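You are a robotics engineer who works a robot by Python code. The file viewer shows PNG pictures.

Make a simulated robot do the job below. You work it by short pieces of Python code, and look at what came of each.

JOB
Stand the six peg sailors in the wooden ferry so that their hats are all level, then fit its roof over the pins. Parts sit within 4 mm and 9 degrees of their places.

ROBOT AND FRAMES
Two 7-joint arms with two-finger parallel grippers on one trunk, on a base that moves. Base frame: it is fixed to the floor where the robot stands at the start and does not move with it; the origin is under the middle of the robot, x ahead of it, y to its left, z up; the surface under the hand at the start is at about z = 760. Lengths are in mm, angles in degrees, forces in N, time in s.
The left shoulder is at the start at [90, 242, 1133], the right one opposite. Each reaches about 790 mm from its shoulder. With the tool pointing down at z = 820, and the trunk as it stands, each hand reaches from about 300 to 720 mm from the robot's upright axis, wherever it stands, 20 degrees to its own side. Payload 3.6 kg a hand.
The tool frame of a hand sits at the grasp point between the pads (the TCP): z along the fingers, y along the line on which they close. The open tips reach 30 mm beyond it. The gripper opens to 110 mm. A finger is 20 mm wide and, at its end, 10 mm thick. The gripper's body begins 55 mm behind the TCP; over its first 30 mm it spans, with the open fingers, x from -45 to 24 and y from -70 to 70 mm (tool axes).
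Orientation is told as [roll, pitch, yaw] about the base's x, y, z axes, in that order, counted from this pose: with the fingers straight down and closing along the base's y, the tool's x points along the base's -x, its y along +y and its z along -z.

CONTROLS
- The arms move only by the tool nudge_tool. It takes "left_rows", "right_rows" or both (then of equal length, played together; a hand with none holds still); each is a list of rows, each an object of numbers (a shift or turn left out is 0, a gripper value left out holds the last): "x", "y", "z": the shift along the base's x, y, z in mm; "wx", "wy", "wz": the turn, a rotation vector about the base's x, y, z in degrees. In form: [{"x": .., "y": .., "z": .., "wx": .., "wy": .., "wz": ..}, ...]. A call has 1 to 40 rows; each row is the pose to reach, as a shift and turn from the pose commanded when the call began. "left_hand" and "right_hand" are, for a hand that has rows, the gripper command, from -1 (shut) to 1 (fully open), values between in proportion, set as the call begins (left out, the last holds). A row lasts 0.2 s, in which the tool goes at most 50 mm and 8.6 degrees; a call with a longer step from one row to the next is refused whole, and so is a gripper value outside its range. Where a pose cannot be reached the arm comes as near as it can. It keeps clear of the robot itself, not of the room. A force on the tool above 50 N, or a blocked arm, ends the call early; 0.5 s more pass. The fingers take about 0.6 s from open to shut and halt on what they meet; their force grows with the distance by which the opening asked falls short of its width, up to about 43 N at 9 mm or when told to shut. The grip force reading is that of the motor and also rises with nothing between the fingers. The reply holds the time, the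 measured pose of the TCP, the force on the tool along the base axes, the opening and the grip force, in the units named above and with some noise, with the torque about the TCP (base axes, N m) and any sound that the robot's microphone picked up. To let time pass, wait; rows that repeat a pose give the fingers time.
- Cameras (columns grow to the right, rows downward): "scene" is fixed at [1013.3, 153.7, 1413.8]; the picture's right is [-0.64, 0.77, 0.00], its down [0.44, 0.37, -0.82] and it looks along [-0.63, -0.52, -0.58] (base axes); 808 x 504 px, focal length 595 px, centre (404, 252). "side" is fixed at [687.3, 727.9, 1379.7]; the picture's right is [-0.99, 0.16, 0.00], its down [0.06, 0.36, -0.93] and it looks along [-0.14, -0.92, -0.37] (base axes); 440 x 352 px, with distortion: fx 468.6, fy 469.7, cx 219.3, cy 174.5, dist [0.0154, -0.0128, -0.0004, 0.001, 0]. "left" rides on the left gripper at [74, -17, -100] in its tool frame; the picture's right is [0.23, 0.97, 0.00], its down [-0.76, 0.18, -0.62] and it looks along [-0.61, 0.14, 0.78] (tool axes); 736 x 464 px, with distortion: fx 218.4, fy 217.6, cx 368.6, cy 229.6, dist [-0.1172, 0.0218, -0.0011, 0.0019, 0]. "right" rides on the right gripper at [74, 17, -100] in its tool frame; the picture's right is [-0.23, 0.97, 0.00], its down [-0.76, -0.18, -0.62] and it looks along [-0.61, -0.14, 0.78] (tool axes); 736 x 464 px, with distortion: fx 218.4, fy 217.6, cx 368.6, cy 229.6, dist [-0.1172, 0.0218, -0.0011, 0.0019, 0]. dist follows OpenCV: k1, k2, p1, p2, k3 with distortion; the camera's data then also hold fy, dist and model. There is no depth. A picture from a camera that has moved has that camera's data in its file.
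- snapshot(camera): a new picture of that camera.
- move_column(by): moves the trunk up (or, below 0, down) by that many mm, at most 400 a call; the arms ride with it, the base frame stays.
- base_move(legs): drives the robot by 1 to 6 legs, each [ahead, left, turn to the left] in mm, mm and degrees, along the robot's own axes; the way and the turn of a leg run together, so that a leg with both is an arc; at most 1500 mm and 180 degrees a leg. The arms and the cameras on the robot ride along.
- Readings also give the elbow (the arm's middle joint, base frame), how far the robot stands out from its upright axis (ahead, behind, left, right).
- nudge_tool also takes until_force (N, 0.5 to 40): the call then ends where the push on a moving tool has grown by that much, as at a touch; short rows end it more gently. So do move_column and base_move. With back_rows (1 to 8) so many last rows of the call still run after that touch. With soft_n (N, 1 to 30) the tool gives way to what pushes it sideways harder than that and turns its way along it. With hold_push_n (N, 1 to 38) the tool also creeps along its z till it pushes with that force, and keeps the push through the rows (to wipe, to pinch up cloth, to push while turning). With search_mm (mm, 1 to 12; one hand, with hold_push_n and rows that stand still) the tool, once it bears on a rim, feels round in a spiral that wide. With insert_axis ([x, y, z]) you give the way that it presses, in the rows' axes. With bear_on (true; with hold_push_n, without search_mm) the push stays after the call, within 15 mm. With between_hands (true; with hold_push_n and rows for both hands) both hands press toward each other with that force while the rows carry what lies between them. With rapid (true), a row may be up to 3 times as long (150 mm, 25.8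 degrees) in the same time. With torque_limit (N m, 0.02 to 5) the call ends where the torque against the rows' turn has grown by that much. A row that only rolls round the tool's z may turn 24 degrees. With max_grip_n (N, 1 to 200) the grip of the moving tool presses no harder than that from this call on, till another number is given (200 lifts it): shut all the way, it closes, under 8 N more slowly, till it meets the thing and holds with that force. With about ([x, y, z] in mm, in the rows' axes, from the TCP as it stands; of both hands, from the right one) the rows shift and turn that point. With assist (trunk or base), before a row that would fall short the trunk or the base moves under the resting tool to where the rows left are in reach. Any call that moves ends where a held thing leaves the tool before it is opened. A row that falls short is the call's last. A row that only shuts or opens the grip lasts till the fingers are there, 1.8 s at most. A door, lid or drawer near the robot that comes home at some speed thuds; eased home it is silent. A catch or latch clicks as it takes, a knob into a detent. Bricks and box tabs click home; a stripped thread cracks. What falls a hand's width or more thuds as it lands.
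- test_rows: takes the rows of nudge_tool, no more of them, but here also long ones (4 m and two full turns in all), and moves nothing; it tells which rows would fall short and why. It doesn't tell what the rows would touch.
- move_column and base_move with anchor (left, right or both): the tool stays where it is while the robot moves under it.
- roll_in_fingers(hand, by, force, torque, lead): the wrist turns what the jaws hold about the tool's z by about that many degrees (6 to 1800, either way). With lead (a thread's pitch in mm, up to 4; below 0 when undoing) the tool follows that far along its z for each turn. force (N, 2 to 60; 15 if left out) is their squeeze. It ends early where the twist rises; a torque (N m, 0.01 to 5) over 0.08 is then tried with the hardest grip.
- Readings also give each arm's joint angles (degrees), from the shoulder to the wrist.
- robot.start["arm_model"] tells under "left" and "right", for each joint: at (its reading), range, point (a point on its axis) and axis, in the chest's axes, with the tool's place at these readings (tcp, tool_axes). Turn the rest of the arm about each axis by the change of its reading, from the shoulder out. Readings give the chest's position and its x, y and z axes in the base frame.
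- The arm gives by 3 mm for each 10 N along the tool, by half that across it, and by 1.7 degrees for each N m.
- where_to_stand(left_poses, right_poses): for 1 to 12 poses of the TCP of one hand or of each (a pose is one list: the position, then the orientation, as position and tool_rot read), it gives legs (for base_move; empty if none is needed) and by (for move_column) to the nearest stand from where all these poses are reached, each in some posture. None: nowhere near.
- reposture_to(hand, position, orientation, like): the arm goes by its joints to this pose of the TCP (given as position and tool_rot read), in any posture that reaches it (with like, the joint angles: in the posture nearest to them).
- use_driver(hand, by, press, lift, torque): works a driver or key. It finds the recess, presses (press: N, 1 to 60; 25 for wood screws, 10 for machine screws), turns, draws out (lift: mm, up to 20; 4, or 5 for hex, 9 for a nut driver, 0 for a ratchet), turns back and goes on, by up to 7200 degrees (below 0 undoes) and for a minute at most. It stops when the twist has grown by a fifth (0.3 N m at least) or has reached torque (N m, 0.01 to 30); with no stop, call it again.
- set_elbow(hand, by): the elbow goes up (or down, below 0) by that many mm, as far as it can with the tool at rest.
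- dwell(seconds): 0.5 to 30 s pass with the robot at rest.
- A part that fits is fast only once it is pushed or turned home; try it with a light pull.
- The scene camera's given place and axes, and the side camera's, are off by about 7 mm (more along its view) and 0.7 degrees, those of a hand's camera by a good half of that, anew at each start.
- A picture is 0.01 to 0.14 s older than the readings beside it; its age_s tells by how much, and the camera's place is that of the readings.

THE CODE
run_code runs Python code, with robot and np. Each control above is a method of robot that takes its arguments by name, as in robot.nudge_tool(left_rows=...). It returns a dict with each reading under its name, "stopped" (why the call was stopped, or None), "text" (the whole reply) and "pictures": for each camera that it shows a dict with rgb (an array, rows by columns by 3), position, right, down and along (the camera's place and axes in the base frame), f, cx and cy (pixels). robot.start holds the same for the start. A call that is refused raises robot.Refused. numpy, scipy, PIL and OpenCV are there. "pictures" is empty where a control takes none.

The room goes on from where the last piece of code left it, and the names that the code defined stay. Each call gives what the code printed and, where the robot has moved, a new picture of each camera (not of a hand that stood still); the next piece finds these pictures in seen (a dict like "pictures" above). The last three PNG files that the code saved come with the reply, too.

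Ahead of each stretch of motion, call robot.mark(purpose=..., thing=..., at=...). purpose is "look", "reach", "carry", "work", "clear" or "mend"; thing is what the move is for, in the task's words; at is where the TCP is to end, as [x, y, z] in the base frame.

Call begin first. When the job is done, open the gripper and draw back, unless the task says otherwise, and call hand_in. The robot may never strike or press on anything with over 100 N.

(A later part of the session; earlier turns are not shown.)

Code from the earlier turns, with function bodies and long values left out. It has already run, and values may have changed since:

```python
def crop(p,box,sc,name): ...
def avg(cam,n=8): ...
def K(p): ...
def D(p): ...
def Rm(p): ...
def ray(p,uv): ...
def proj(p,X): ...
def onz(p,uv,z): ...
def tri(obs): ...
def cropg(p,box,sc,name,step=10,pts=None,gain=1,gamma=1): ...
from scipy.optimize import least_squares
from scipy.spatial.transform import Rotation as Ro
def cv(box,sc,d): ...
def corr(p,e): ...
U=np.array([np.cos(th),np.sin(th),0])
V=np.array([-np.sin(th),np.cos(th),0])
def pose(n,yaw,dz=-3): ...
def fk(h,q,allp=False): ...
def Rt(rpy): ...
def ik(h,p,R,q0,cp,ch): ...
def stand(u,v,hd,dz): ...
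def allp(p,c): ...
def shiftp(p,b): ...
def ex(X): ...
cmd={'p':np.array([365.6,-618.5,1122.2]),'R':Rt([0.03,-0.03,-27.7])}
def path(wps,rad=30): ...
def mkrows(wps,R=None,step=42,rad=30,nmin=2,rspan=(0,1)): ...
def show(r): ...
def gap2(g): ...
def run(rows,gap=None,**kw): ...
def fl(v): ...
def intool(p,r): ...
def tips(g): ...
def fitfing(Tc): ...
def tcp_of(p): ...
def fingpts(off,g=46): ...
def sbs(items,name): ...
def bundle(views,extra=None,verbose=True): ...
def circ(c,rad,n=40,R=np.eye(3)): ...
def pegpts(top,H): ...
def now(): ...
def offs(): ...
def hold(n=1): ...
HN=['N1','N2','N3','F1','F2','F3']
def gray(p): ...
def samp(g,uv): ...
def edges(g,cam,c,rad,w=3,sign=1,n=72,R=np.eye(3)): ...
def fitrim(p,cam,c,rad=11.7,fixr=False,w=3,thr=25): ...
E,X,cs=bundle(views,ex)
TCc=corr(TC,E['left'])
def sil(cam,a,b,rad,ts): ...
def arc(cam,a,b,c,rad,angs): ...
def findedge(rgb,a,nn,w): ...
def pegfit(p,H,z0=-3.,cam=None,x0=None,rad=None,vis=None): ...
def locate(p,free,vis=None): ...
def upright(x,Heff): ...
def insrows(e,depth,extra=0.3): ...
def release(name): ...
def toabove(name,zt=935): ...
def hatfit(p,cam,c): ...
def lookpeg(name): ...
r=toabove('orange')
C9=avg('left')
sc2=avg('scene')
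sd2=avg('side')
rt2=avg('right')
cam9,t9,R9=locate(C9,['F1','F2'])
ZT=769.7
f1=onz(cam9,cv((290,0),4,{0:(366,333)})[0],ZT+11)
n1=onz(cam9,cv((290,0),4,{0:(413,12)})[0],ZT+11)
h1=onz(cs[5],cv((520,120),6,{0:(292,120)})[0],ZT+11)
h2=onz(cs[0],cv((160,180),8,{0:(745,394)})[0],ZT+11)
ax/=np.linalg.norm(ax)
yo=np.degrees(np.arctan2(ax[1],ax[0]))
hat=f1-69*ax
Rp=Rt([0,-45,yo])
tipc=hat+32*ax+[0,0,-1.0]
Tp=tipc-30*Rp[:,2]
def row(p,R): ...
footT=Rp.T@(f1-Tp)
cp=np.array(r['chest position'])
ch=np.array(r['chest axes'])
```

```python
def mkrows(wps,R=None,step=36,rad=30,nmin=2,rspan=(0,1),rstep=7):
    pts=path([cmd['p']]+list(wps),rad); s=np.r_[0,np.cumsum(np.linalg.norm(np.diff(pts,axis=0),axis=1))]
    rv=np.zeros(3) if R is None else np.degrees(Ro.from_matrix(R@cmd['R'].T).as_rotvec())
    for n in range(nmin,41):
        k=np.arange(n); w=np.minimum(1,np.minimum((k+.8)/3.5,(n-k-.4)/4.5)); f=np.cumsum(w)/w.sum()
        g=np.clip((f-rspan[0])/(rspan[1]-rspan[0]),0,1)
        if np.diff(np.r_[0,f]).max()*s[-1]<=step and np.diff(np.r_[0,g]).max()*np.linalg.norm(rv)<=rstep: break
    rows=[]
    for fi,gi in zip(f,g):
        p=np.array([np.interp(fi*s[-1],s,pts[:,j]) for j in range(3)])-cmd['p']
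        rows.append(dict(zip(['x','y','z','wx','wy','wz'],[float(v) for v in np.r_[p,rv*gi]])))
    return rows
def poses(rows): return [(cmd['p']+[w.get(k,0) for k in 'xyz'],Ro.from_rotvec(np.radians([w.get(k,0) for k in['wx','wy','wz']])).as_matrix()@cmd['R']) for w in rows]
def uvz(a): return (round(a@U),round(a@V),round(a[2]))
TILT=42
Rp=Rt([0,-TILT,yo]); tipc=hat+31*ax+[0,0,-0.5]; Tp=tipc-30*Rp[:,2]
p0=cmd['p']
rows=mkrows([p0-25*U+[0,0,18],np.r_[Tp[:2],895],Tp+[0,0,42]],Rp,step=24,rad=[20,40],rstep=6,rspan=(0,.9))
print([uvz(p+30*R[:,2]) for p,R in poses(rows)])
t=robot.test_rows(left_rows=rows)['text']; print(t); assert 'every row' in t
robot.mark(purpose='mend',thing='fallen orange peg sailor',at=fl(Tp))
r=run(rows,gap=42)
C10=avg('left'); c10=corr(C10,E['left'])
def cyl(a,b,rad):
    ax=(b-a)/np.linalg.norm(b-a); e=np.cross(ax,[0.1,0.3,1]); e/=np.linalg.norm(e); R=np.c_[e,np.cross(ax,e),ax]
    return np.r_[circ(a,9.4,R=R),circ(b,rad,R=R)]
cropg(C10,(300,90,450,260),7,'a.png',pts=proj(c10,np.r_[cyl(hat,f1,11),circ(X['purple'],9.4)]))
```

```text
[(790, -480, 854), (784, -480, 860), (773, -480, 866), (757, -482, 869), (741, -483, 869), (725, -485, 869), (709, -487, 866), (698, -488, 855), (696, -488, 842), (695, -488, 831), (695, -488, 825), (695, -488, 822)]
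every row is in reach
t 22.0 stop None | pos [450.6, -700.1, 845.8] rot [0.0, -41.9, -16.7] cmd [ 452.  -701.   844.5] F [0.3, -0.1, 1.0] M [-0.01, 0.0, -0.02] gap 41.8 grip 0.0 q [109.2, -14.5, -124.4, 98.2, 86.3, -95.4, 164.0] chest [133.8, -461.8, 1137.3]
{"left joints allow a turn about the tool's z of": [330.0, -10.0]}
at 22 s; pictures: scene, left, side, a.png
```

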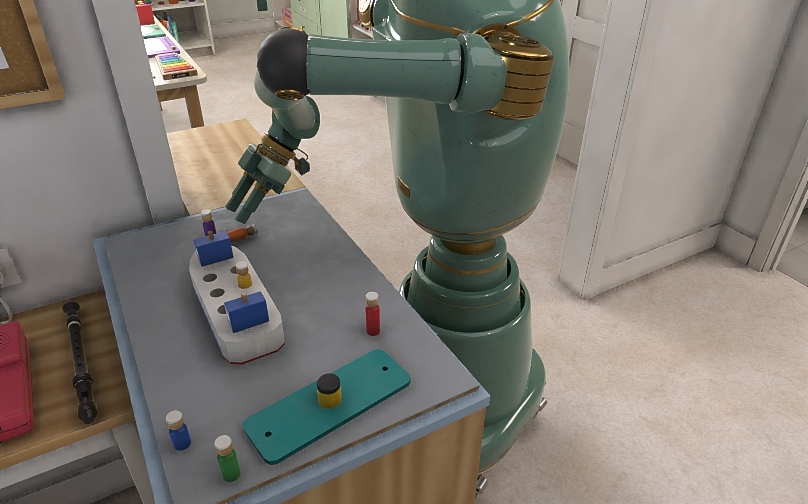

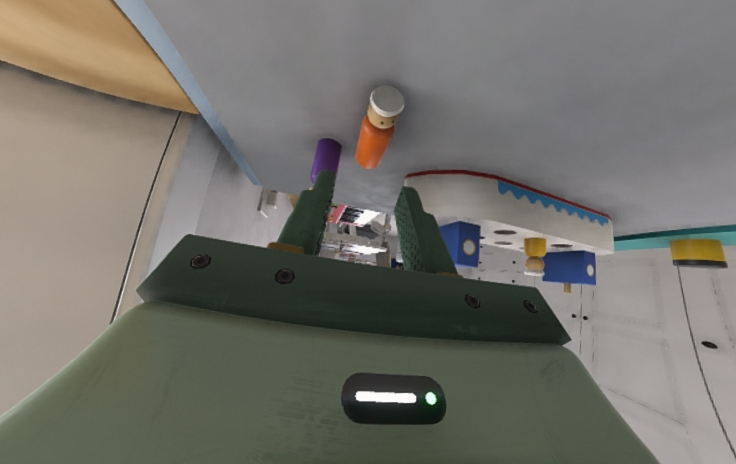

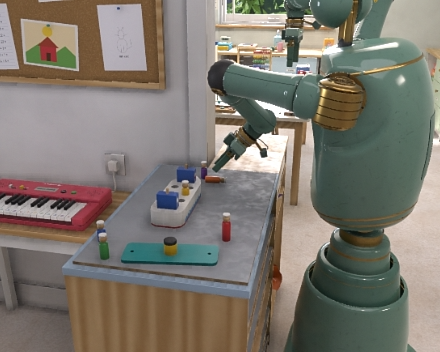

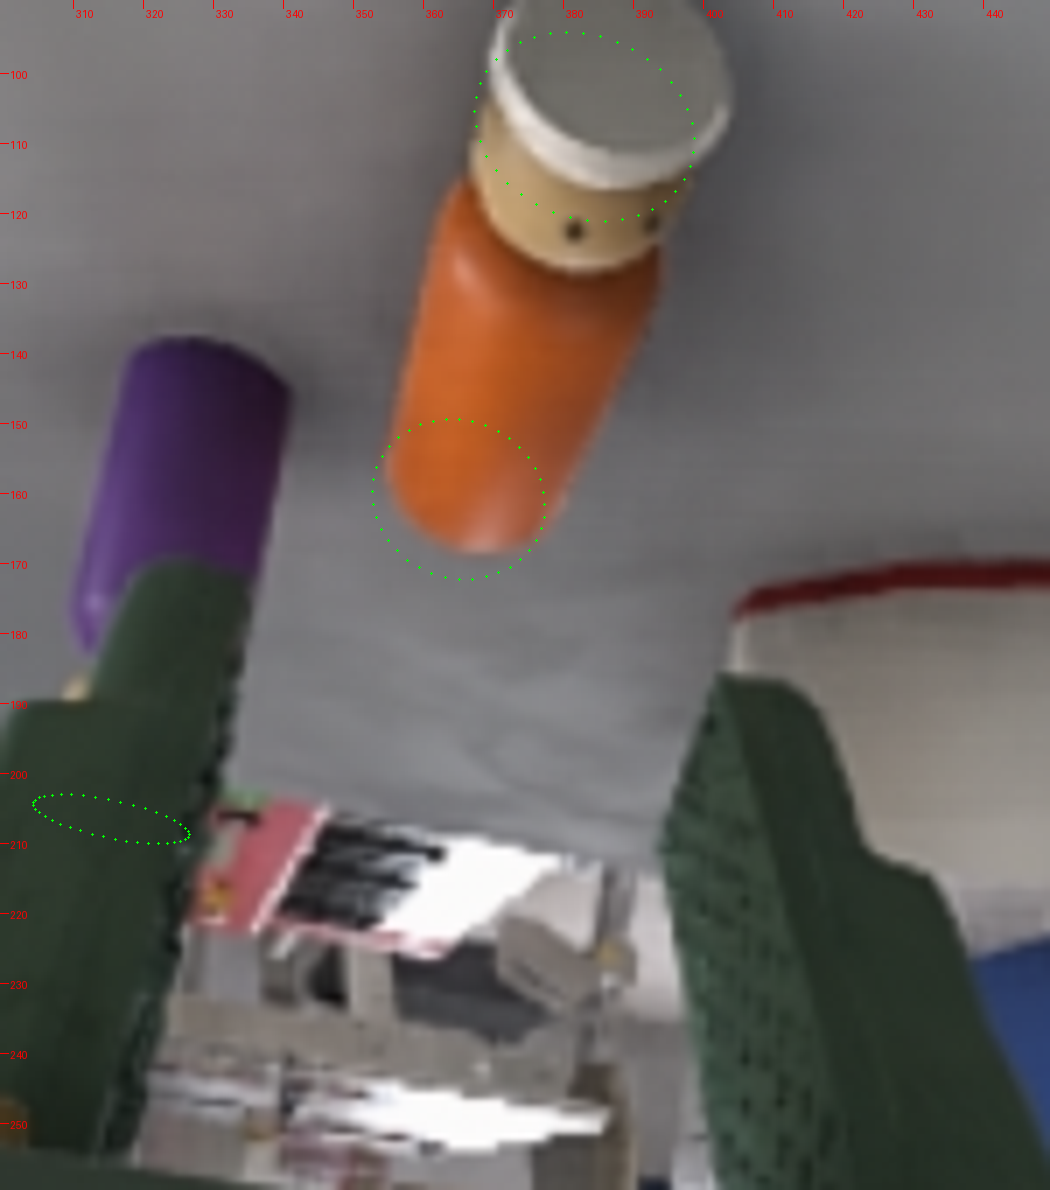

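```python
def outline(cam,a,b,H,ts,foot=True,hatarc=(115,245),rr=11):
    ax=(b-a)/np.linalg.norm(b-a); Pn,N=sil(cam,a,a+ax*H,rr,ts); T=np.tile(ax,(len(Pn),1)); parts=[]
    if foot: parts.append(arc(cam,a,b,a+ax*(H-1.0),rr,np.linspace(-75,75,17)))
    if hatarc: parts.append(arc(cam,a,b,a,9.4,np.linspace(*hatarc,16)))
    for q in parts: Pn=np.r_[Pn,q[0]]; T=np.r_[T,np.cross(ax,q[1])]
    uv=proj(cam,Pn); t=proj(cam,Pn+.1*T)-uv; nn=np.c_[t[:,1],-t[:,0]]; return uv,nn/np.linalg.norm(nn,axis=1)[:,None]
def edgefit(items,x,prior=None,ws=(4,2.5,1.5)):
    x=np.array(x,float)
    for w in ws:
        ob=[]
        for p,m in items:
            uv,nn=m(x); e,st=findedge(np.asarray(p['rgb'],float),uv,nn,w); ob.append((m,e,nn,np.clip(st/15,0,1)*(uv[:,1]>3)))
        s=least_squares(lambda y:np.concatenate([((m(y)[0]-e)*nn).sum(1)*wt for m,e,nn,wt in ob]+([prior(y)] if prior else [])),x,loss='soft_l1',f_scale=.25); x=s.x
    return x,np.std(s.fun),np.sqrt(np.diag(np.linalg.pinv(s.jac.T@s.jac)))*.3
def sh(cam,d): c=dict(cam); c['position']=cam['position']+d; return c
def cat(*l): return np.concatenate([a[0] for a in l]),np.concatenate([a[1] for a in l])
def lying(x): f=np.array([x[0],x[1],ZT+11]); a=np.array([np.cos(np.radians(x[2])),np.sin(np.radians(x[2])),0]); return f-68.8*a,f
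m9=lambda x: outline(cam9,*lying(x),68.8,np.linspace(.42,.95,10),hatarc=None)
x9,sd,er=edgefit([(C9,m9)],[f1[0],f1[1],yo]); print(x9,sd,er)
m10=lambda x: cat(outline(sh(c10,x),*lying(x9),68.8,np.linspace(.42,.95,10),hatarc=(0,340)),outline(sh(c10,x),X['purple'],X['purple']-[0,0,59],X['purple'][2]-ZT,np.linspace(.62,.95,6),hatarc=None))
d10,sd,er=edgefit([(C10,m10)],[0,-2,5]); print(d10,sd,er)
cam10=sh(c10,d10); t10,R10=tcp_of(C10); t10=t10+d10; print(t10,t10-cmd['p'])
cropg(C10,(300,75,420,195),8,'a.png',pts=m10(d10)[0])
cropg(C10,(430,190,736,310),5,'b.png',pts=proj(cam10,list(X.values())))
cropg(C9,(350,0,420,100),8,'c.png',pts=m9(x9)[0])
```

```text
[ 508.48129156 -718.14344617  -16.59099194] 0.49663085853996813 [0.15639926 0.14331198 0.32200806]
[ 2.78722563 -2.26371068  2.35681254] 0.38710068279371734 [0.44879866 0.12796491 0.27320954]
[ 453.11851532 -701.53938394  848.35279766] [ 1.09425279 -0.56631137  3.85845289]
at 22 s; pictures: a.png, b.png, c.png
```

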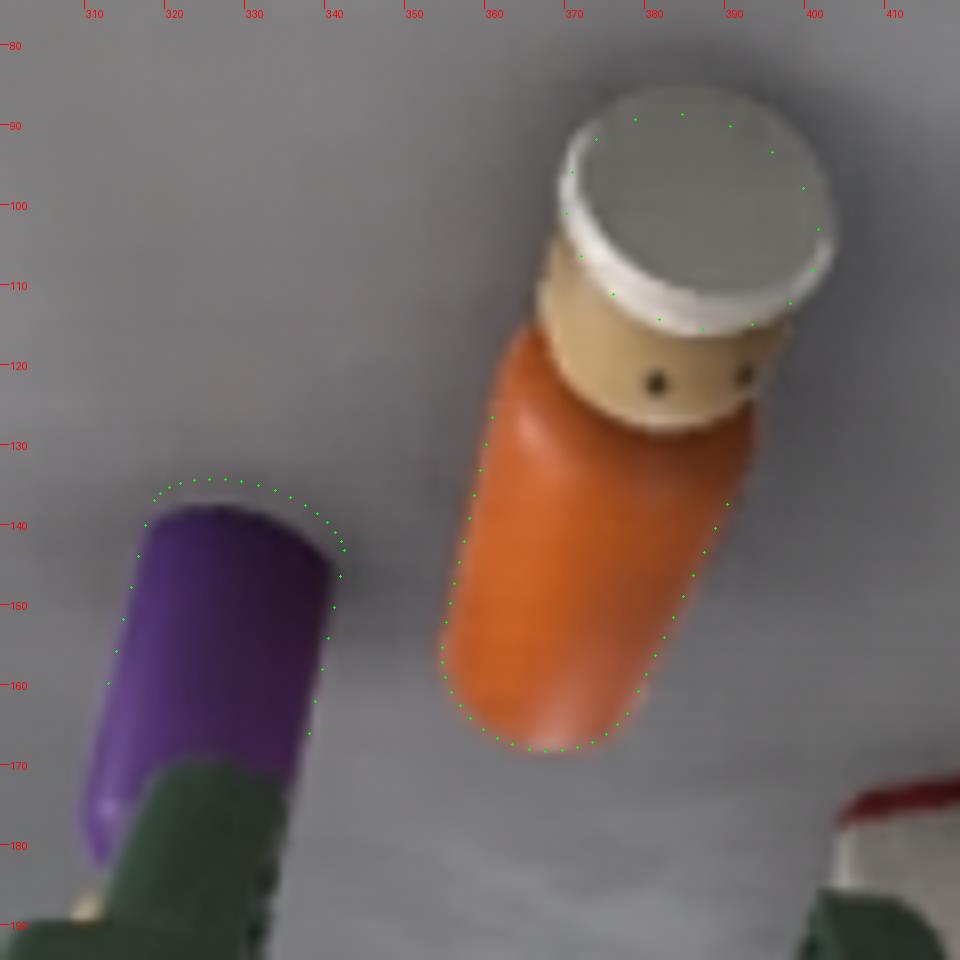

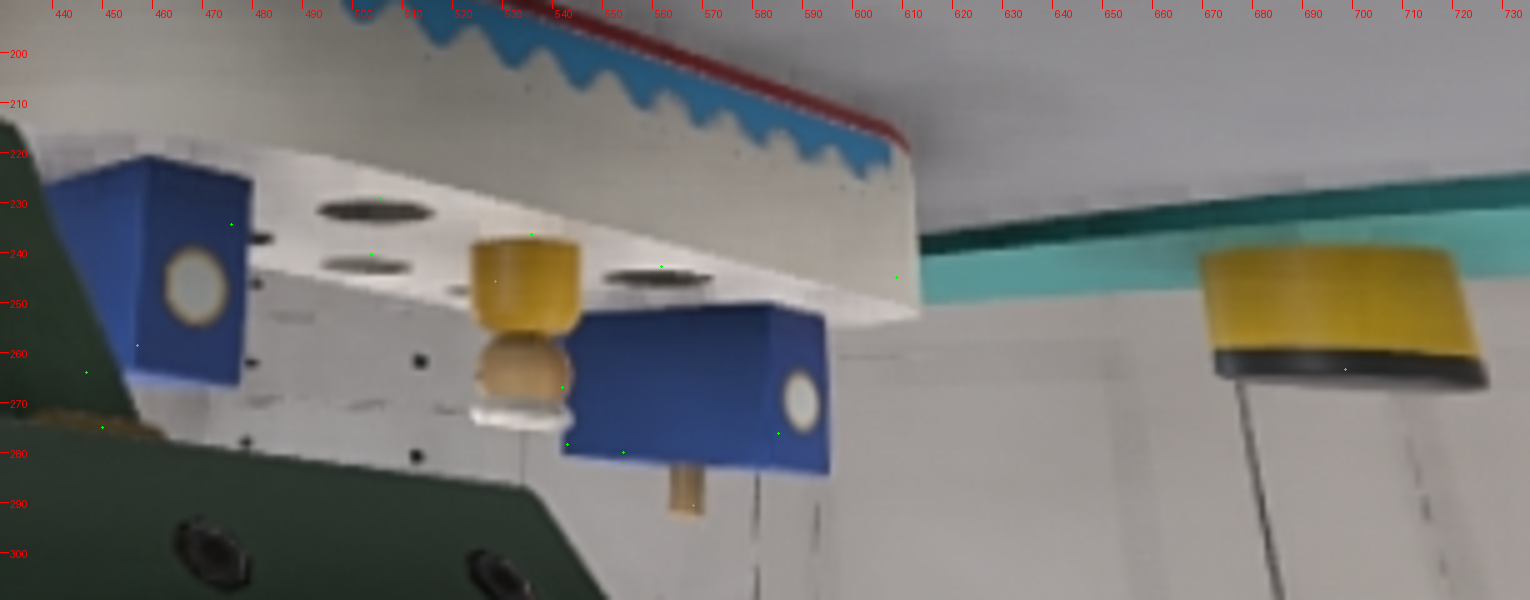

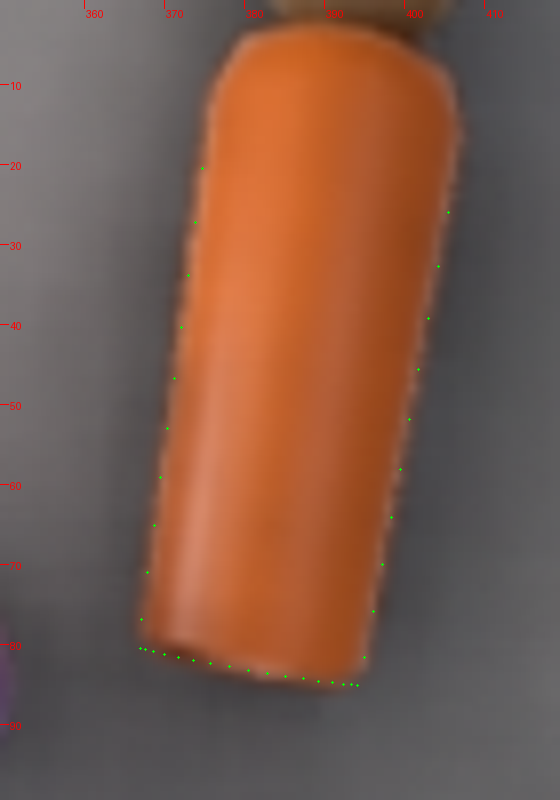

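```python
sc3=avg('scene'); rt3=avg('right')
sbs([(sc2,(200,205,275,255),10),(sc3,(200,205,275,255),10)],'a.png')
sbs([(rt2,(535,125,595,195),10),(rt3,(535,125,595,195),10)],'b.png')
ob=cv((430,190),5,dict(N1=(376,211),F1=(367,265),N3=(657,278),pinS=(687,515),funnel=(1350,382)))
mp=lambda x: outline(sh(c10,x),X['purple'],X['purple']-[0,0,59],X['purple'][2]-ZT,np.linspace(.62,.95,6),hatarc=None)
d10,sd,er=edgefit([(C10,mp)],[0,-1,0],prior=lambda x:np.r_[np.concatenate([proj(sh(c10,x),X[n])[0]-ob[n] for n in ob]),x*.2]); print(d10,sd,er)
cam10=sh(c10,d10); t10,R10=tcp_of(C10); t10=t10+d10; print(t10,t10-cmd['p'])
m10=lambda x: outline(cam10,*lying(x),68.8,np.linspace(.42,.95,10),hatarc=(0,340))
x10,sd,er=edgefit([(C10,m10)],x9+[-8,2.5,0],ws=(3,2,1.5)); print(x10,sd,er)
cropg(C10,(300,75,420,195),8,'c.png',pts=np.r_[m10(x10)[0],mp(d10)[0]])
```

```text
[ 1.99986382 -1.84506609 -0.45516932] 4.3186945557272045 [0.26046457 0.12994354 0.17104748]
[ 452.3311535  -701.12073935  845.54081579] [ 0.30689097 -0.14766679  1.04647103]
[ 501.89671129 -716.47931719  -16.94365503] 0.4672818051403543 [0.15076254 0.11174116 0.14050929]
at 22 s; pictures: a.png, b.png, c.png
```

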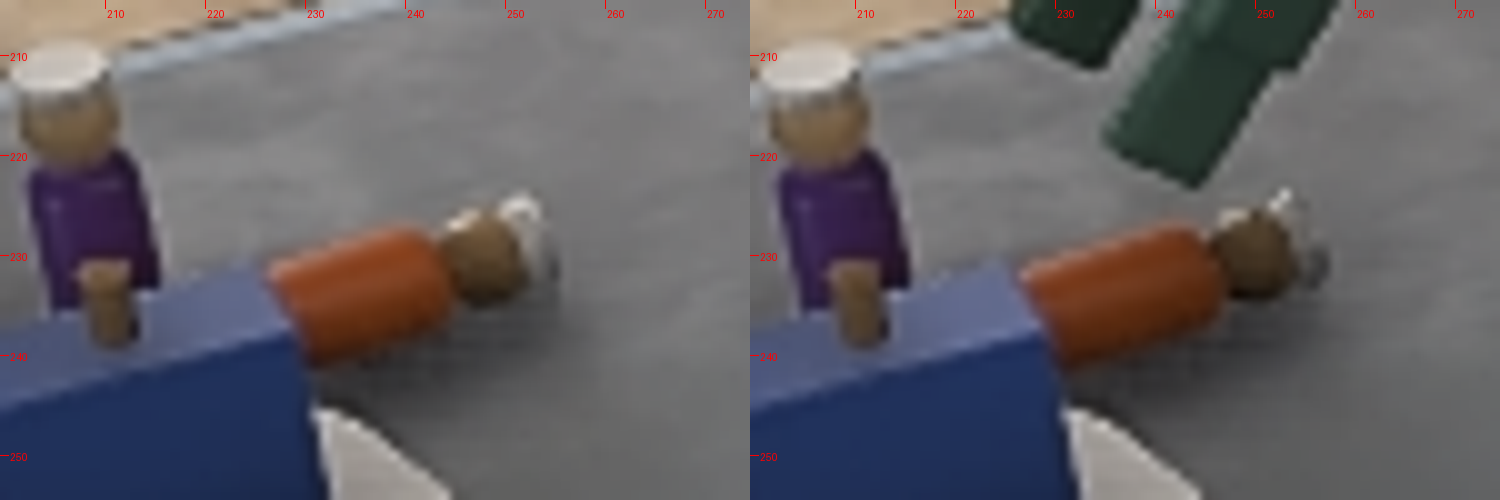

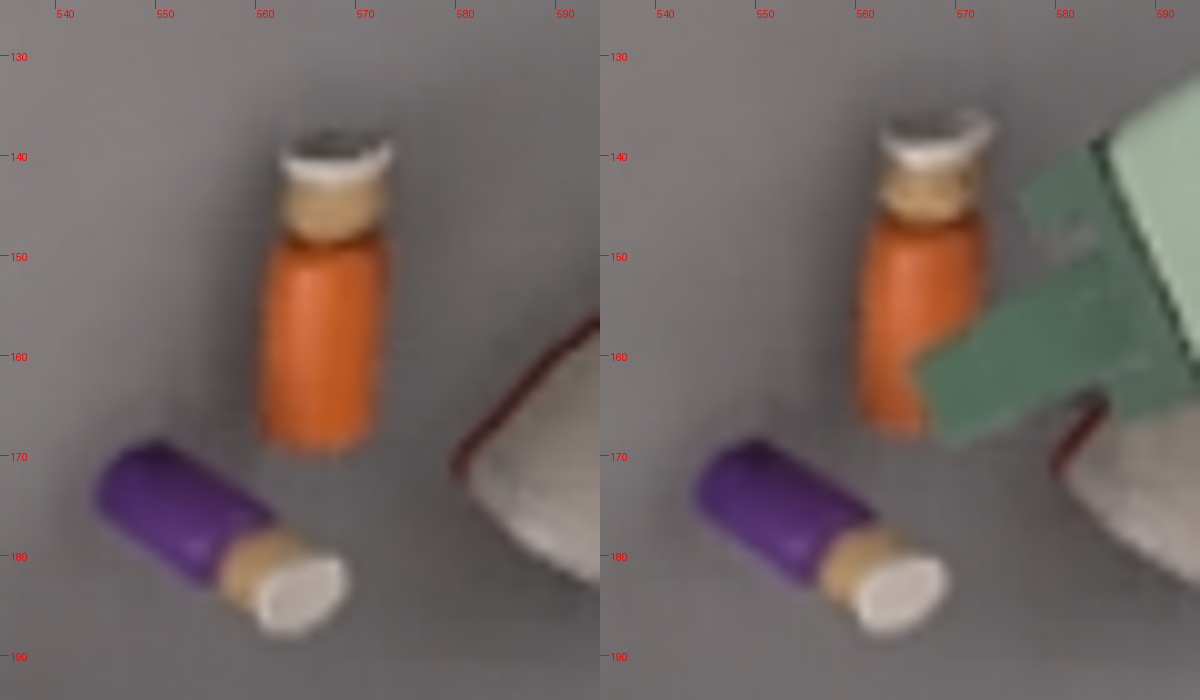

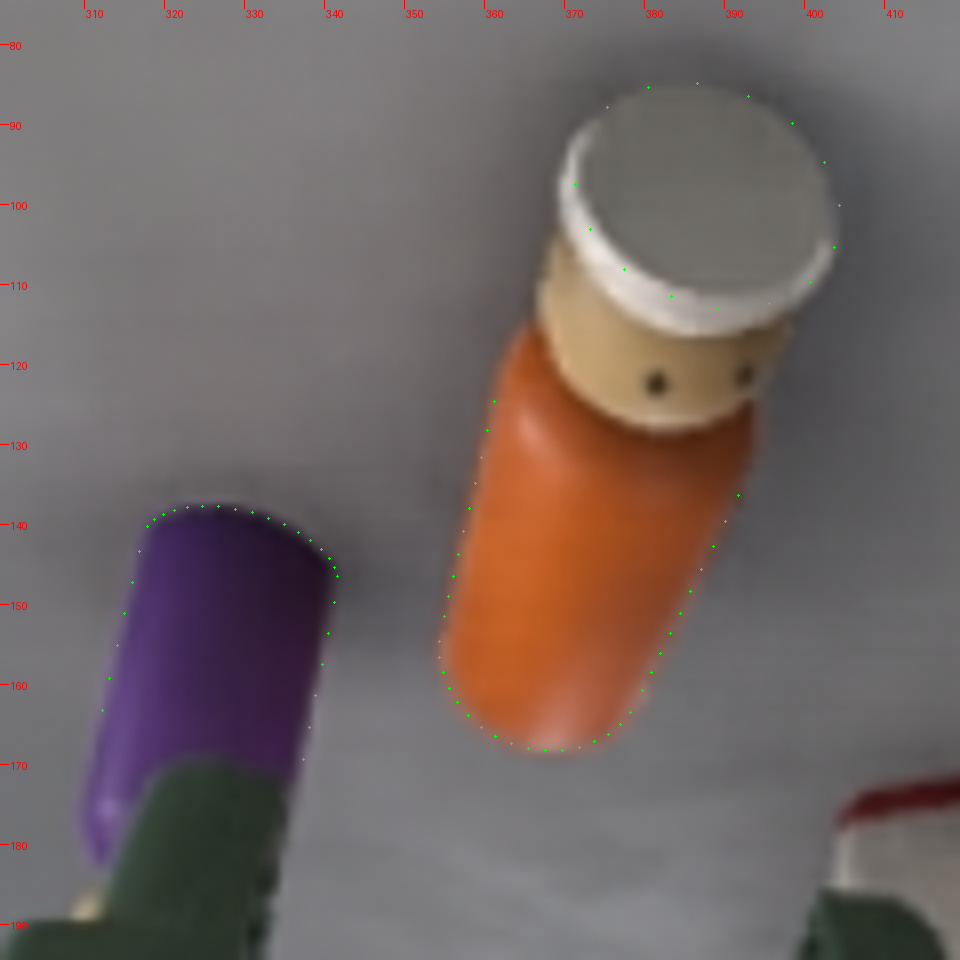

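```python
hat,f1=lying(x10); ax=(f1-hat)/68.8; yo=x10[2]
Rp=Rt([0,-TILT,yo]); tipc=hat+32*ax+[0,0,-0.5]; Tp=tipc-30*Rp[:,2]; off=t10-cmd['p']
robot.mark(purpose='mend',thing='fallen orange peg sailor',at=fl(Tp))
r=run(mkrows([Tp-off+[0,0,22],Tp-off],Rp,step=13,rad=10))
C11=avg('left'); c11=corr(C11,E['left'])
cropg(C11,(300,110,440,250),8,'a.png',pts=outline(sh(c11,d10),*lying(x10),68.8,np.linspace(.42,.95,10),hatarc=(0,340))[0])
```

```text
t 24.5 stop None | pos [446.4, -699.0, 800.7] rot [0.0, -41.9, -16.8] cmd [ 447.2 -699.8  801.4] F [-0.4, 0.5, -0.1] M [0.0, 0.01, 0.0] gap 41.8 grip 0.0 q [93.8, -10.6, -119.6, 94.1, 77.8, -106.0, 163.1] chest [135.8, -462.5, 1135.4]
{"left joints allow a turn about the tool's z of": [340.0, -10.0]}
at 25 s; pictures: scene, left, side, a.png
```

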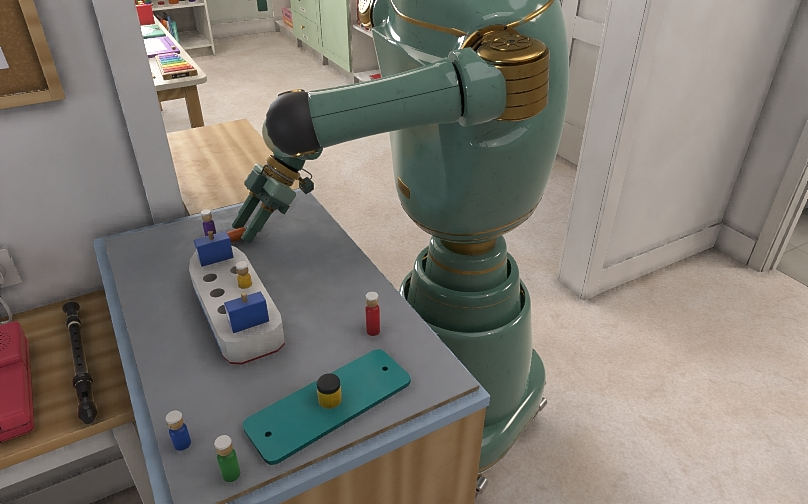

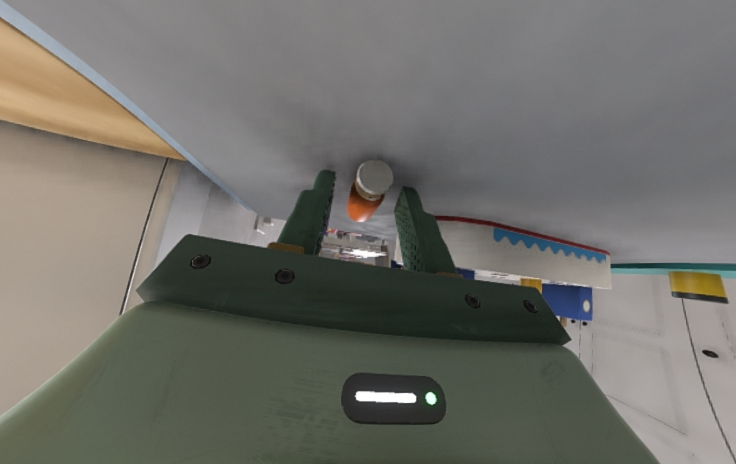

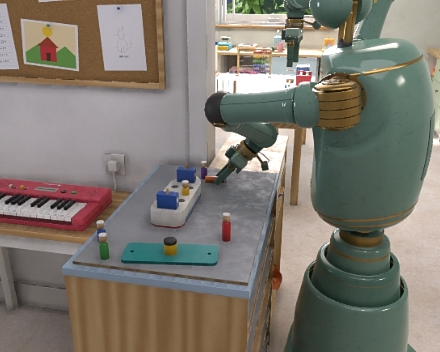

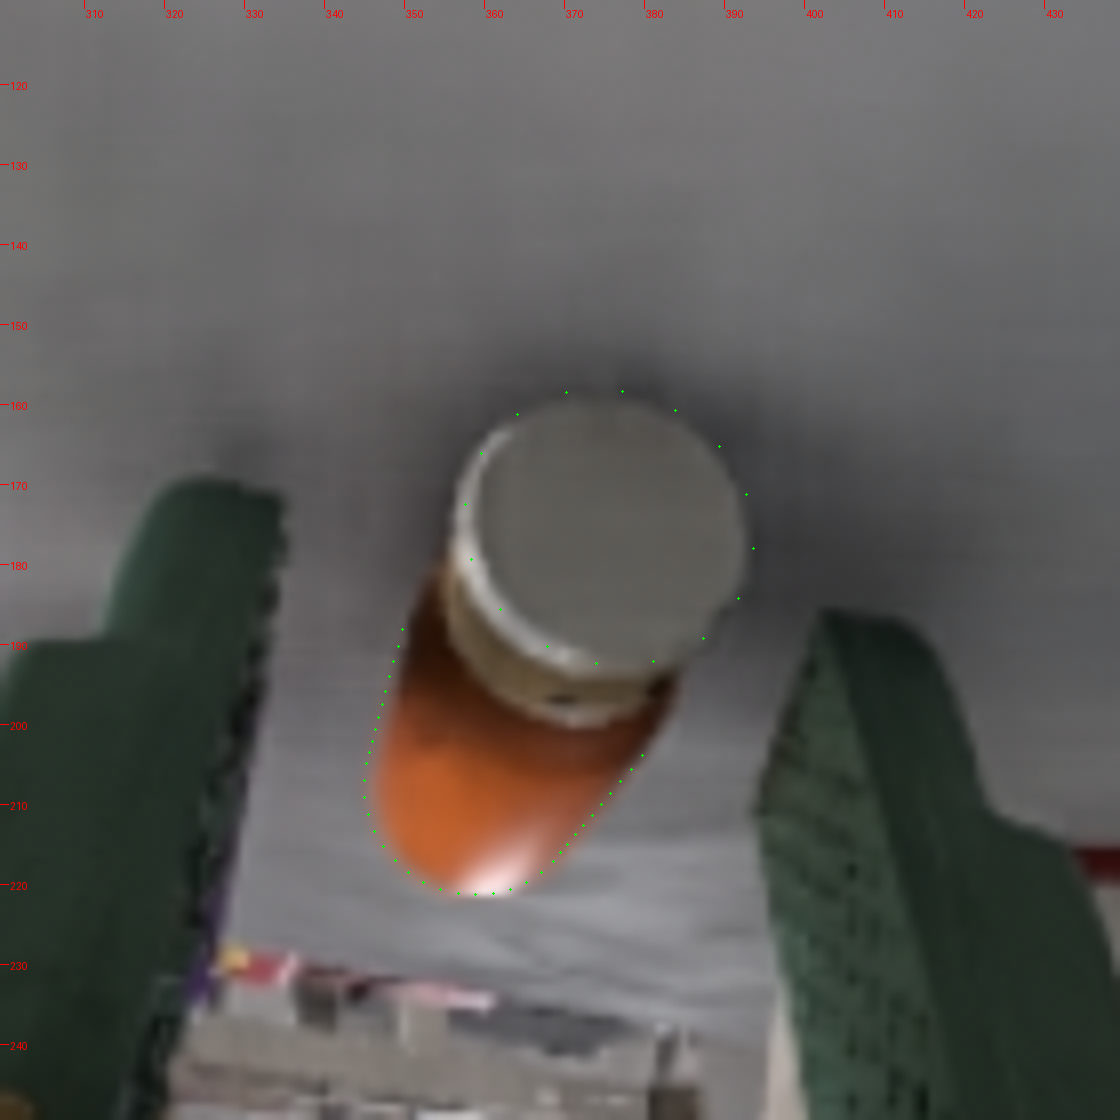

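```python
sc4=avg('scene'); sd4=avg('side'); rt4=avg('right')
t11,R11=tcp_of(C11); t11=t11+d10
fp=[t11+R11@np.array([a*9.7,b*(22+t),30]) for a in(1,-1) for b in(1,-1) for t in(0,9)]
PP=np.r_[fp,cyl(hat,f1,11)[::2]]
sbs([(sc4,(215,210,270,255),14,proj(cs[0],PP)),(sd4,(198,160,235,190),21,proj(cs[1],PP))],'a.png')
cropg(rt4,(535,125,595,195),12,'b.png',pts=proj(corr(rt4,E['right']),PP))
print(R11.T@(hat-t11),R11.T@(f1-t11))
```

```text
[23.22460221 -0.09311645  5.6096325 ] [-27.88158586  -0.23914114  51.67276955]
at 25 s; pictures: a.png, b.png
```

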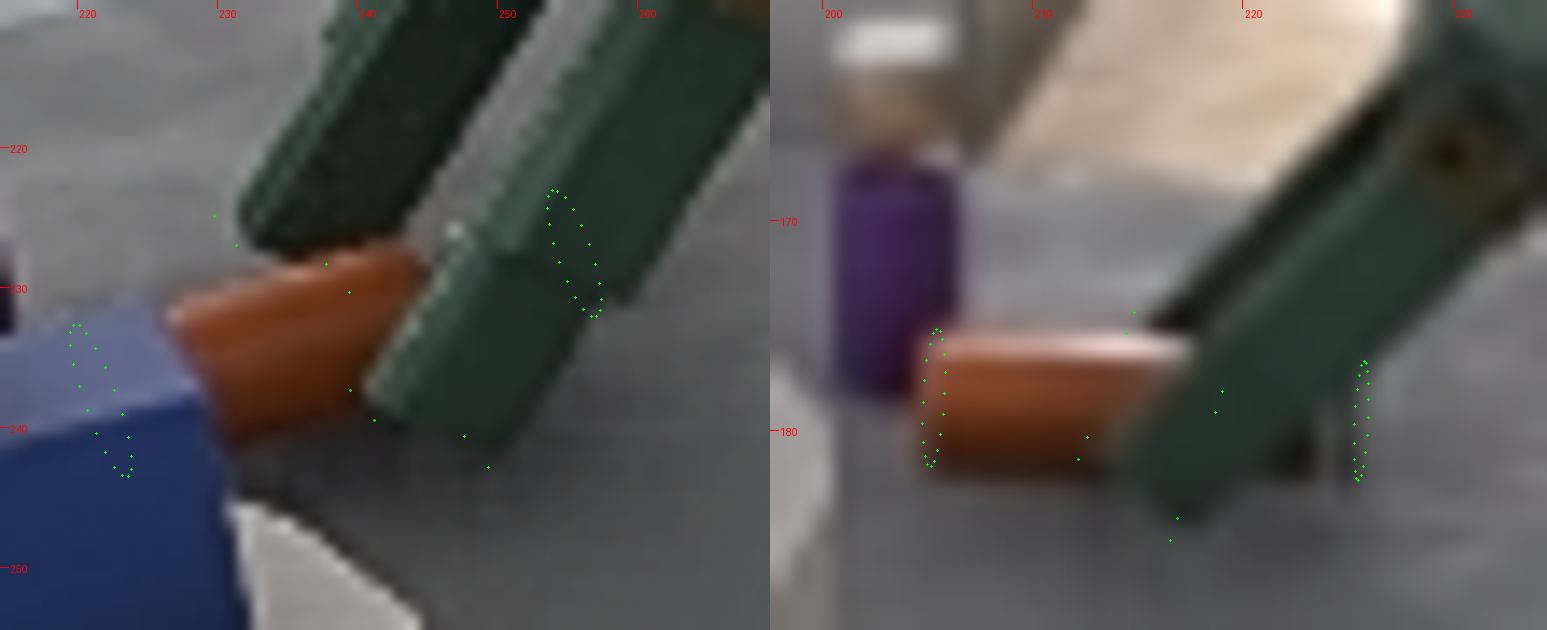

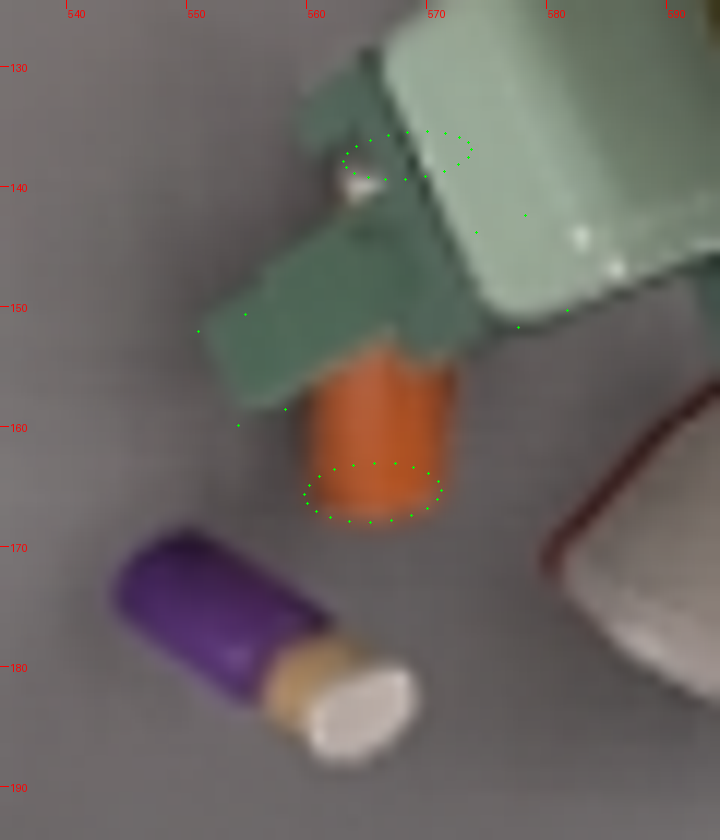

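```python
dd=dict(x=float(4*ax[0]),y=float(4*ax[1]))
r=run([dd]*6,gap=0,max_grip_n=25)
C12=avg('left')
def inhand(x,H=68.8):
    a=np.array(x[:3]); d=Ro.from_euler('xy',[x[3],x[4]],degrees=True).apply([0,0,1.]); return a,a+H*d
m12=lambda x: outline(TCc,*inhand(x),68.8,np.linspace(.6,.95,8),hatarc=(0,340))
x12,sd,er=edgefit([(C12,m12)],[23.2,0,5.6,0,-48],ws=(3,2,1.5)); print(x12,sd,er,inhand(x12))
cropg(C12,(320,140,420,240),10,'a.png',pts=m12(x12)[0])
sc4=avg('scene'); sd4=avg('side')
sbs([(sc4,(215,210,270,255),14,proj(cs[0],PP)),(sd4,(198,160,235,190),21,proj(cs[1],PP))],'b.png')
```

```text
t 25.8 stop None | pos [449.3, -699.2, 800.6] rot [0.0, -42.3, -16.8] cmd [ 451.  -700.9  801.4] F [0.7, -0.3, 0.5] M [-0.05, -0.05, 0.0] gap 20.1 grip 24.4 q [92.3, -9.5, -118.2, 94.0, 76.6, -107.6, 162.5] chest [135.8, -462.5, 1135.4]
{'left_mean force': [0.04, -0.09, 0.83], 'right_mean force': [0.1, -0.1, 0.01], "left joints allow a turn about the tool's z of": [340.0, -10.0]}
[ 23.97914101  -0.27860099   4.37534104  -1.21929292 -45.13460488] 0.6750846719596822 [0.31087421 0.10430738 0.66863402 0.16496744 0.20427941] (array([23.97914101, -0.27860099,  4.37534104]), array([-24.77292088,   1.18539901,  52.89887312]))
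at 26 s; pictures: scene, left, side, a.png, b.png
```

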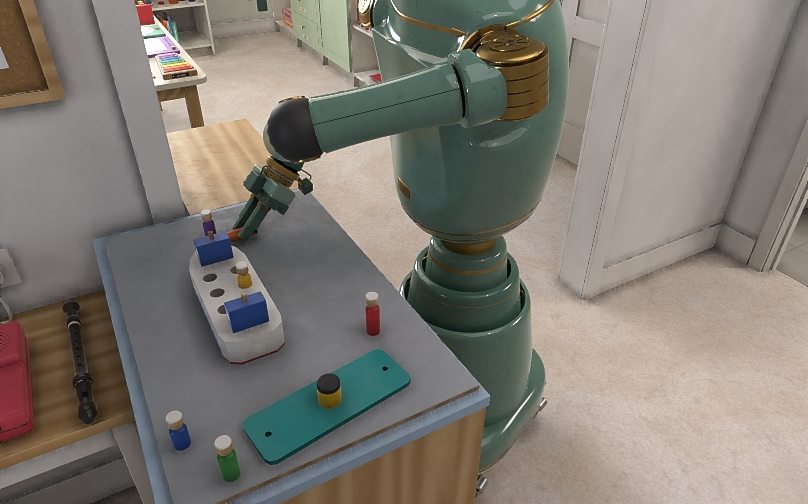

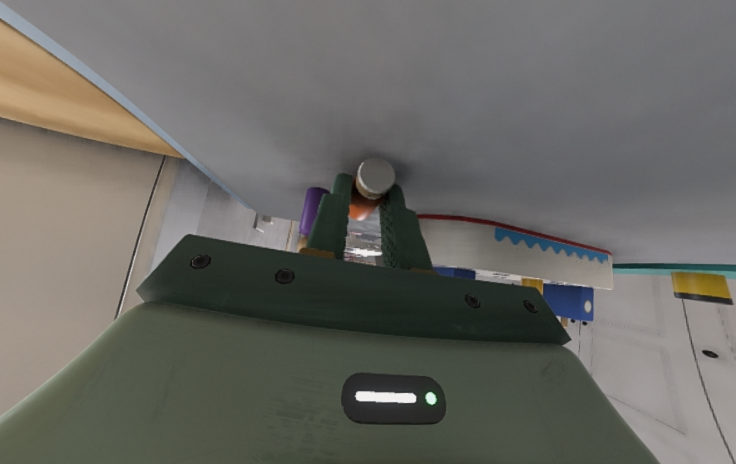

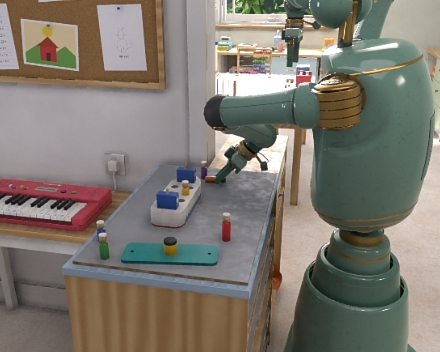

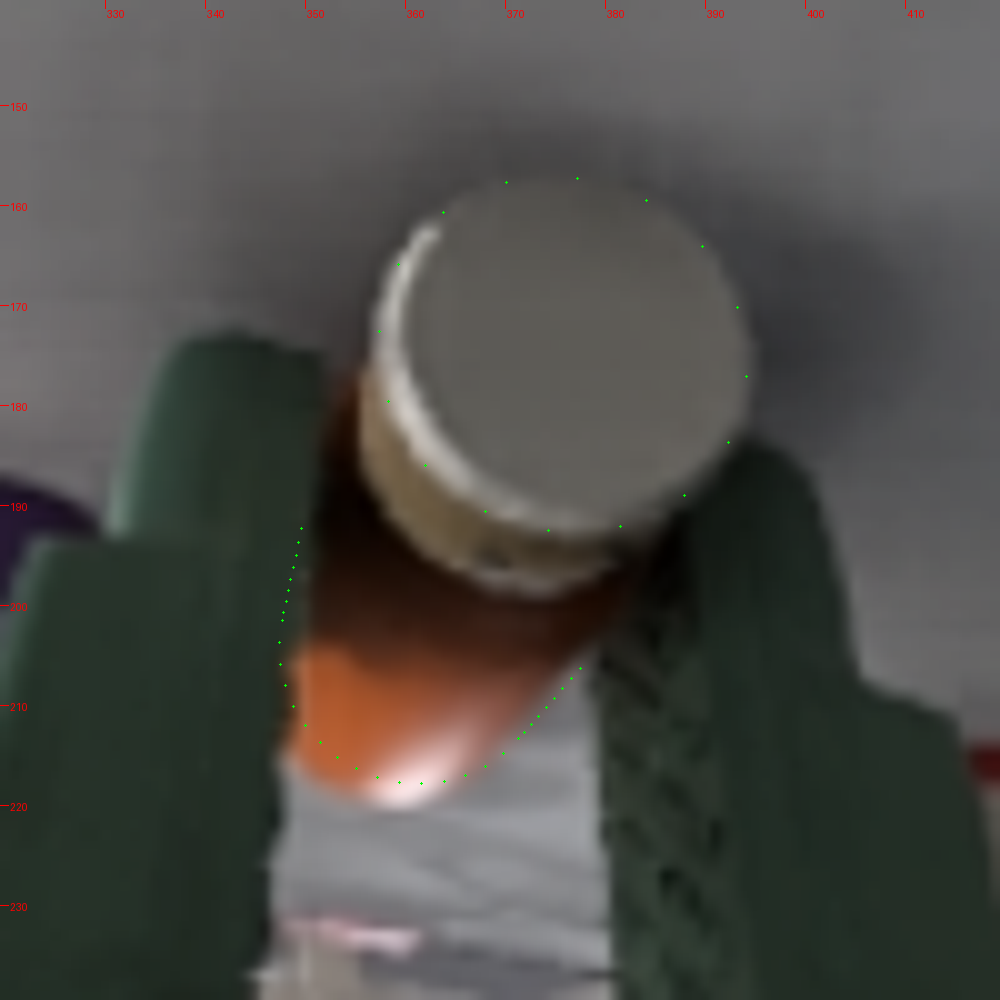

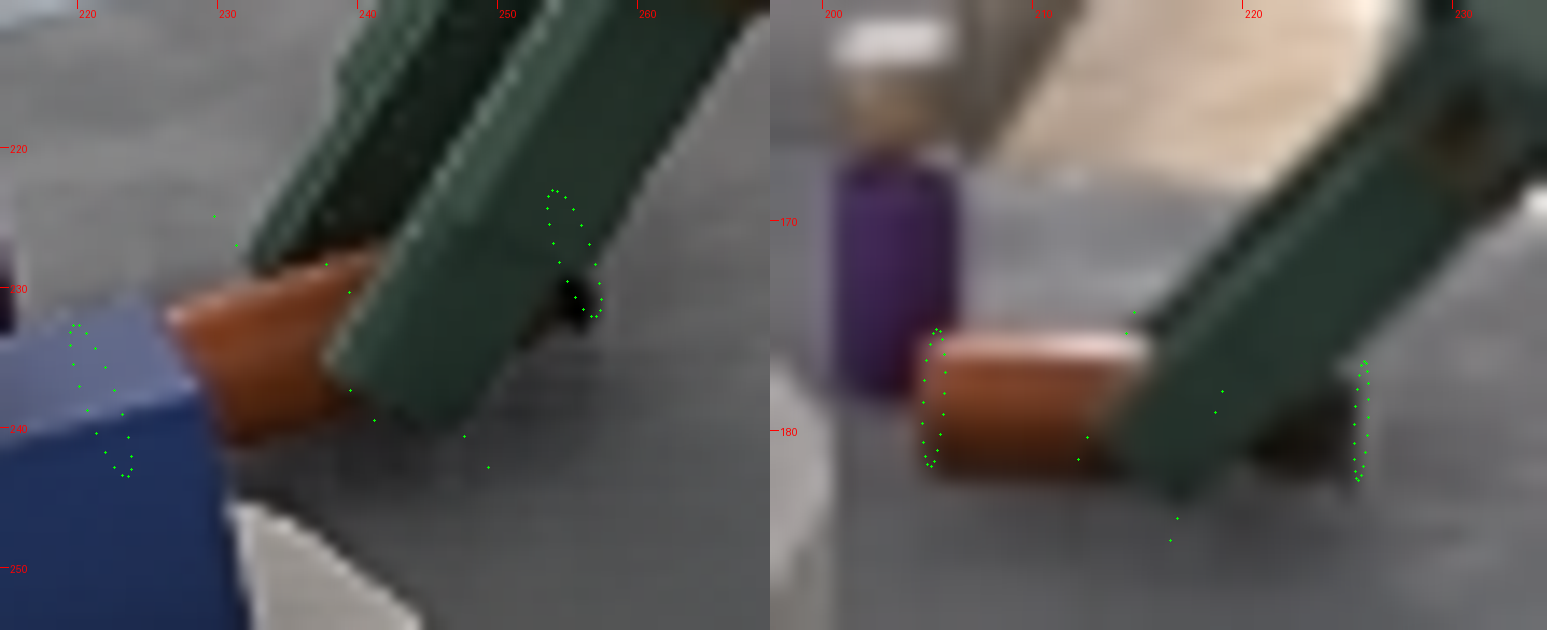

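```python
def outline(cam,a,b,H,ts,foot=True,hatarc=(115,245),rr=11,rh=9.4):
    ax=(b-a)/np.linalg.norm(b-a); Pn,N=sil(cam,a,a+ax*H,rr,ts); T=np.tile(ax,(len(Pn),1)); parts=[]
    if foot: parts.append(arc(cam,a,b,a+ax*(H-1.0),rr,np.linspace(-75,75,17)))
    if hatarc: parts.append(arc(cam,a,b,a,rh,np.linspace(*hatarc,16)))
    for q in parts: Pn=np.r_[Pn,q[0]]; T=np.r_[T,np.cross(ax,q[1])]
    uv=proj(cam,Pn); t=proj(cam,Pn+.1*T)-uv; nn=np.c_[t[:,1],-t[:,0]]; return uv,nn/np.linalg.norm(nn,axis=1)[:,None]
xi=np.array([23.2,0,5.6,0,-47.8])
def mo(x): return outline(TCc,*inhand(x),68.8,np.linspace(.7,.95,6),hatarc=(100,260))
msk=mo(xi)[0][:,0]>351
m12=lambda x: tuple(a[msk] for a in mo(x))
x12,sd,er=edgefit([(C12,m12)],xi,prior=lambda x:[(x[4]+47.8)*1.5,(x[2]-5.8)*.3],ws=(3,2,1.5)); print(x12,sd,er,inhand(x12))
cropg(C12,(320,140,420,240),8,'a.png',pts=m12(x12)[0])
def boxpts(x,y,z,st=3):
    g=np.array(np.meshgrid(*[np.linspace(a,b,int(abs(b-a)/st)+2) for a,b in(x,y,z)])).reshape(3,-1).T; return g
def handpts(gap):
    g=gap/2+1; P=[]
    for s in(1,-1): P+=[boxpts((-10,10),(s*g,s*(g+10)),(8,30)),boxpts((-11,11),(s*g,s*(g+16)),(-55,8))]
    return np.concatenate(P+[boxpts((-45,24),(-72,72),(-110,-55),5),boxpts((-45,45),(-45,45),(-200,-110),9)])
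def sbox(P,c,h): d=np.abs(P-c)-h; return np.linalg.norm(np.maximum(d,0),axis=1)+np.minimum(d.max(1),0)
def scyl(P,c,rad,top): d=np.c_[np.linalg.norm(P[:,:2]-c[:2],axis=1)-rad,P[:,2]-top]; return np.linalg.norm(np.maximum(d,0),axis=1)+np.minimum(d.max(1),0)
def clear(P,filled,standing=()):
    Q=np.c_[P@U,P@V,P[:,2]]; o={'deck':sbox(Q,[761.5,-290,792],[47,147,22.8]).min()}
    for n in('pinB','pinS'): o[n]=min(scyl(P,X[n],4,870.2).min(),sbox(Q,[X[n]@U,X[n]@V,835],[28,13,21.7]).min())
    for n in filled: o[n]=min(scyl(P,X[n],11.5,833).min(),scyl(P,X[n],10.5,854.5).min())
    for n in standing: o[n]=scyl(P,X[n],11,X[n][2]).min()
    return {k:round(float(v),1) for k,v in o.items()}
ha,fo=inhand(x12)
def upR(R,ha,fo): a=R@(fo-ha); a/=np.linalg.norm(a); return Ro.from_rotvec(np.cross(a,[0,0,-1])).as_matrix()@R
for yw in[30,38,45,55]:
    Rq=upR(Rt([0,48,yw]),ha,fo); Tq=X['F1']-[0,0,26]-Rq@fo
    print(yw,clear(Tq+handpts(30)@Rq.T,['N2']),{n:proj(TCc,Rq.T@(X[n]-Tq-[0,0,32]))[0].round().tolist() for n in HN+['pinB']})
```

```text
[ 23.74872976   0.27367472   5.9930835    0.83160652 -47.41913061] 0.33689990110342266 [0.3036757  0.20200995 0.9018489  0.1991872  0.30413059] (array([23.74872976,  0.27367472,  5.9930835 ]), array([-26.90496013,  -0.72487212,  52.54033481]))
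30 {'deck': 1.3, 'pinB': 16.9, 'pinS': 6.0, 'N2': 22.5} {'N1': [402.0, 185.0], 'N2': [428.0, 230.0], 'N3': [453.0, 274.0], 'F1': [357.0, 208.0], 'F2': [384.0, 256.0], 'F3': [412.0, 303.0], 'pinB': [363.0, 107.0]}
38 {'deck': 1.3, 'pinB': 20.4, 'pinS': 4.7, 'N2': 19.9} {'N1': [405.0, 192.0], 'N2': [425.0, 239.0], 'N3': [445.0, 288.0], 'F1': [357.0, 208.0], 'F2': [378.0, 259.0], 'F3': [399.0, 311.0], 'pinB': [374.0, 109.0]}
45 {'deck': 1.3, 'pinB': 22.9, 'pinS': 4.8, 'N2': 17.3} {'N1': [407.0, 197.0], 'N2': [422.0, 247.0], 'N3': [436.0, 298.0], 'F1': [357.0, 208.0], 'F2': [371.0, 262.0], 'F3': [386.0, 316.0], 'pinB': [384.0, 111.0]}
55 {'deck': 1.4, 'pinB': 25.8, 'pinS': 8.8, 'N2': 13.4} {'N1': [409.0, 206.0], 'N2': [415.0, 258.0], 'N3': [421.0, 312.0], 'F1': [357.0, 208.0], 'F2': [362.0, 263.0], 'F3': [367.0, 320.0], 'pinB': [398.0, 116.0]}
at 26 s; pictures: a.png
```

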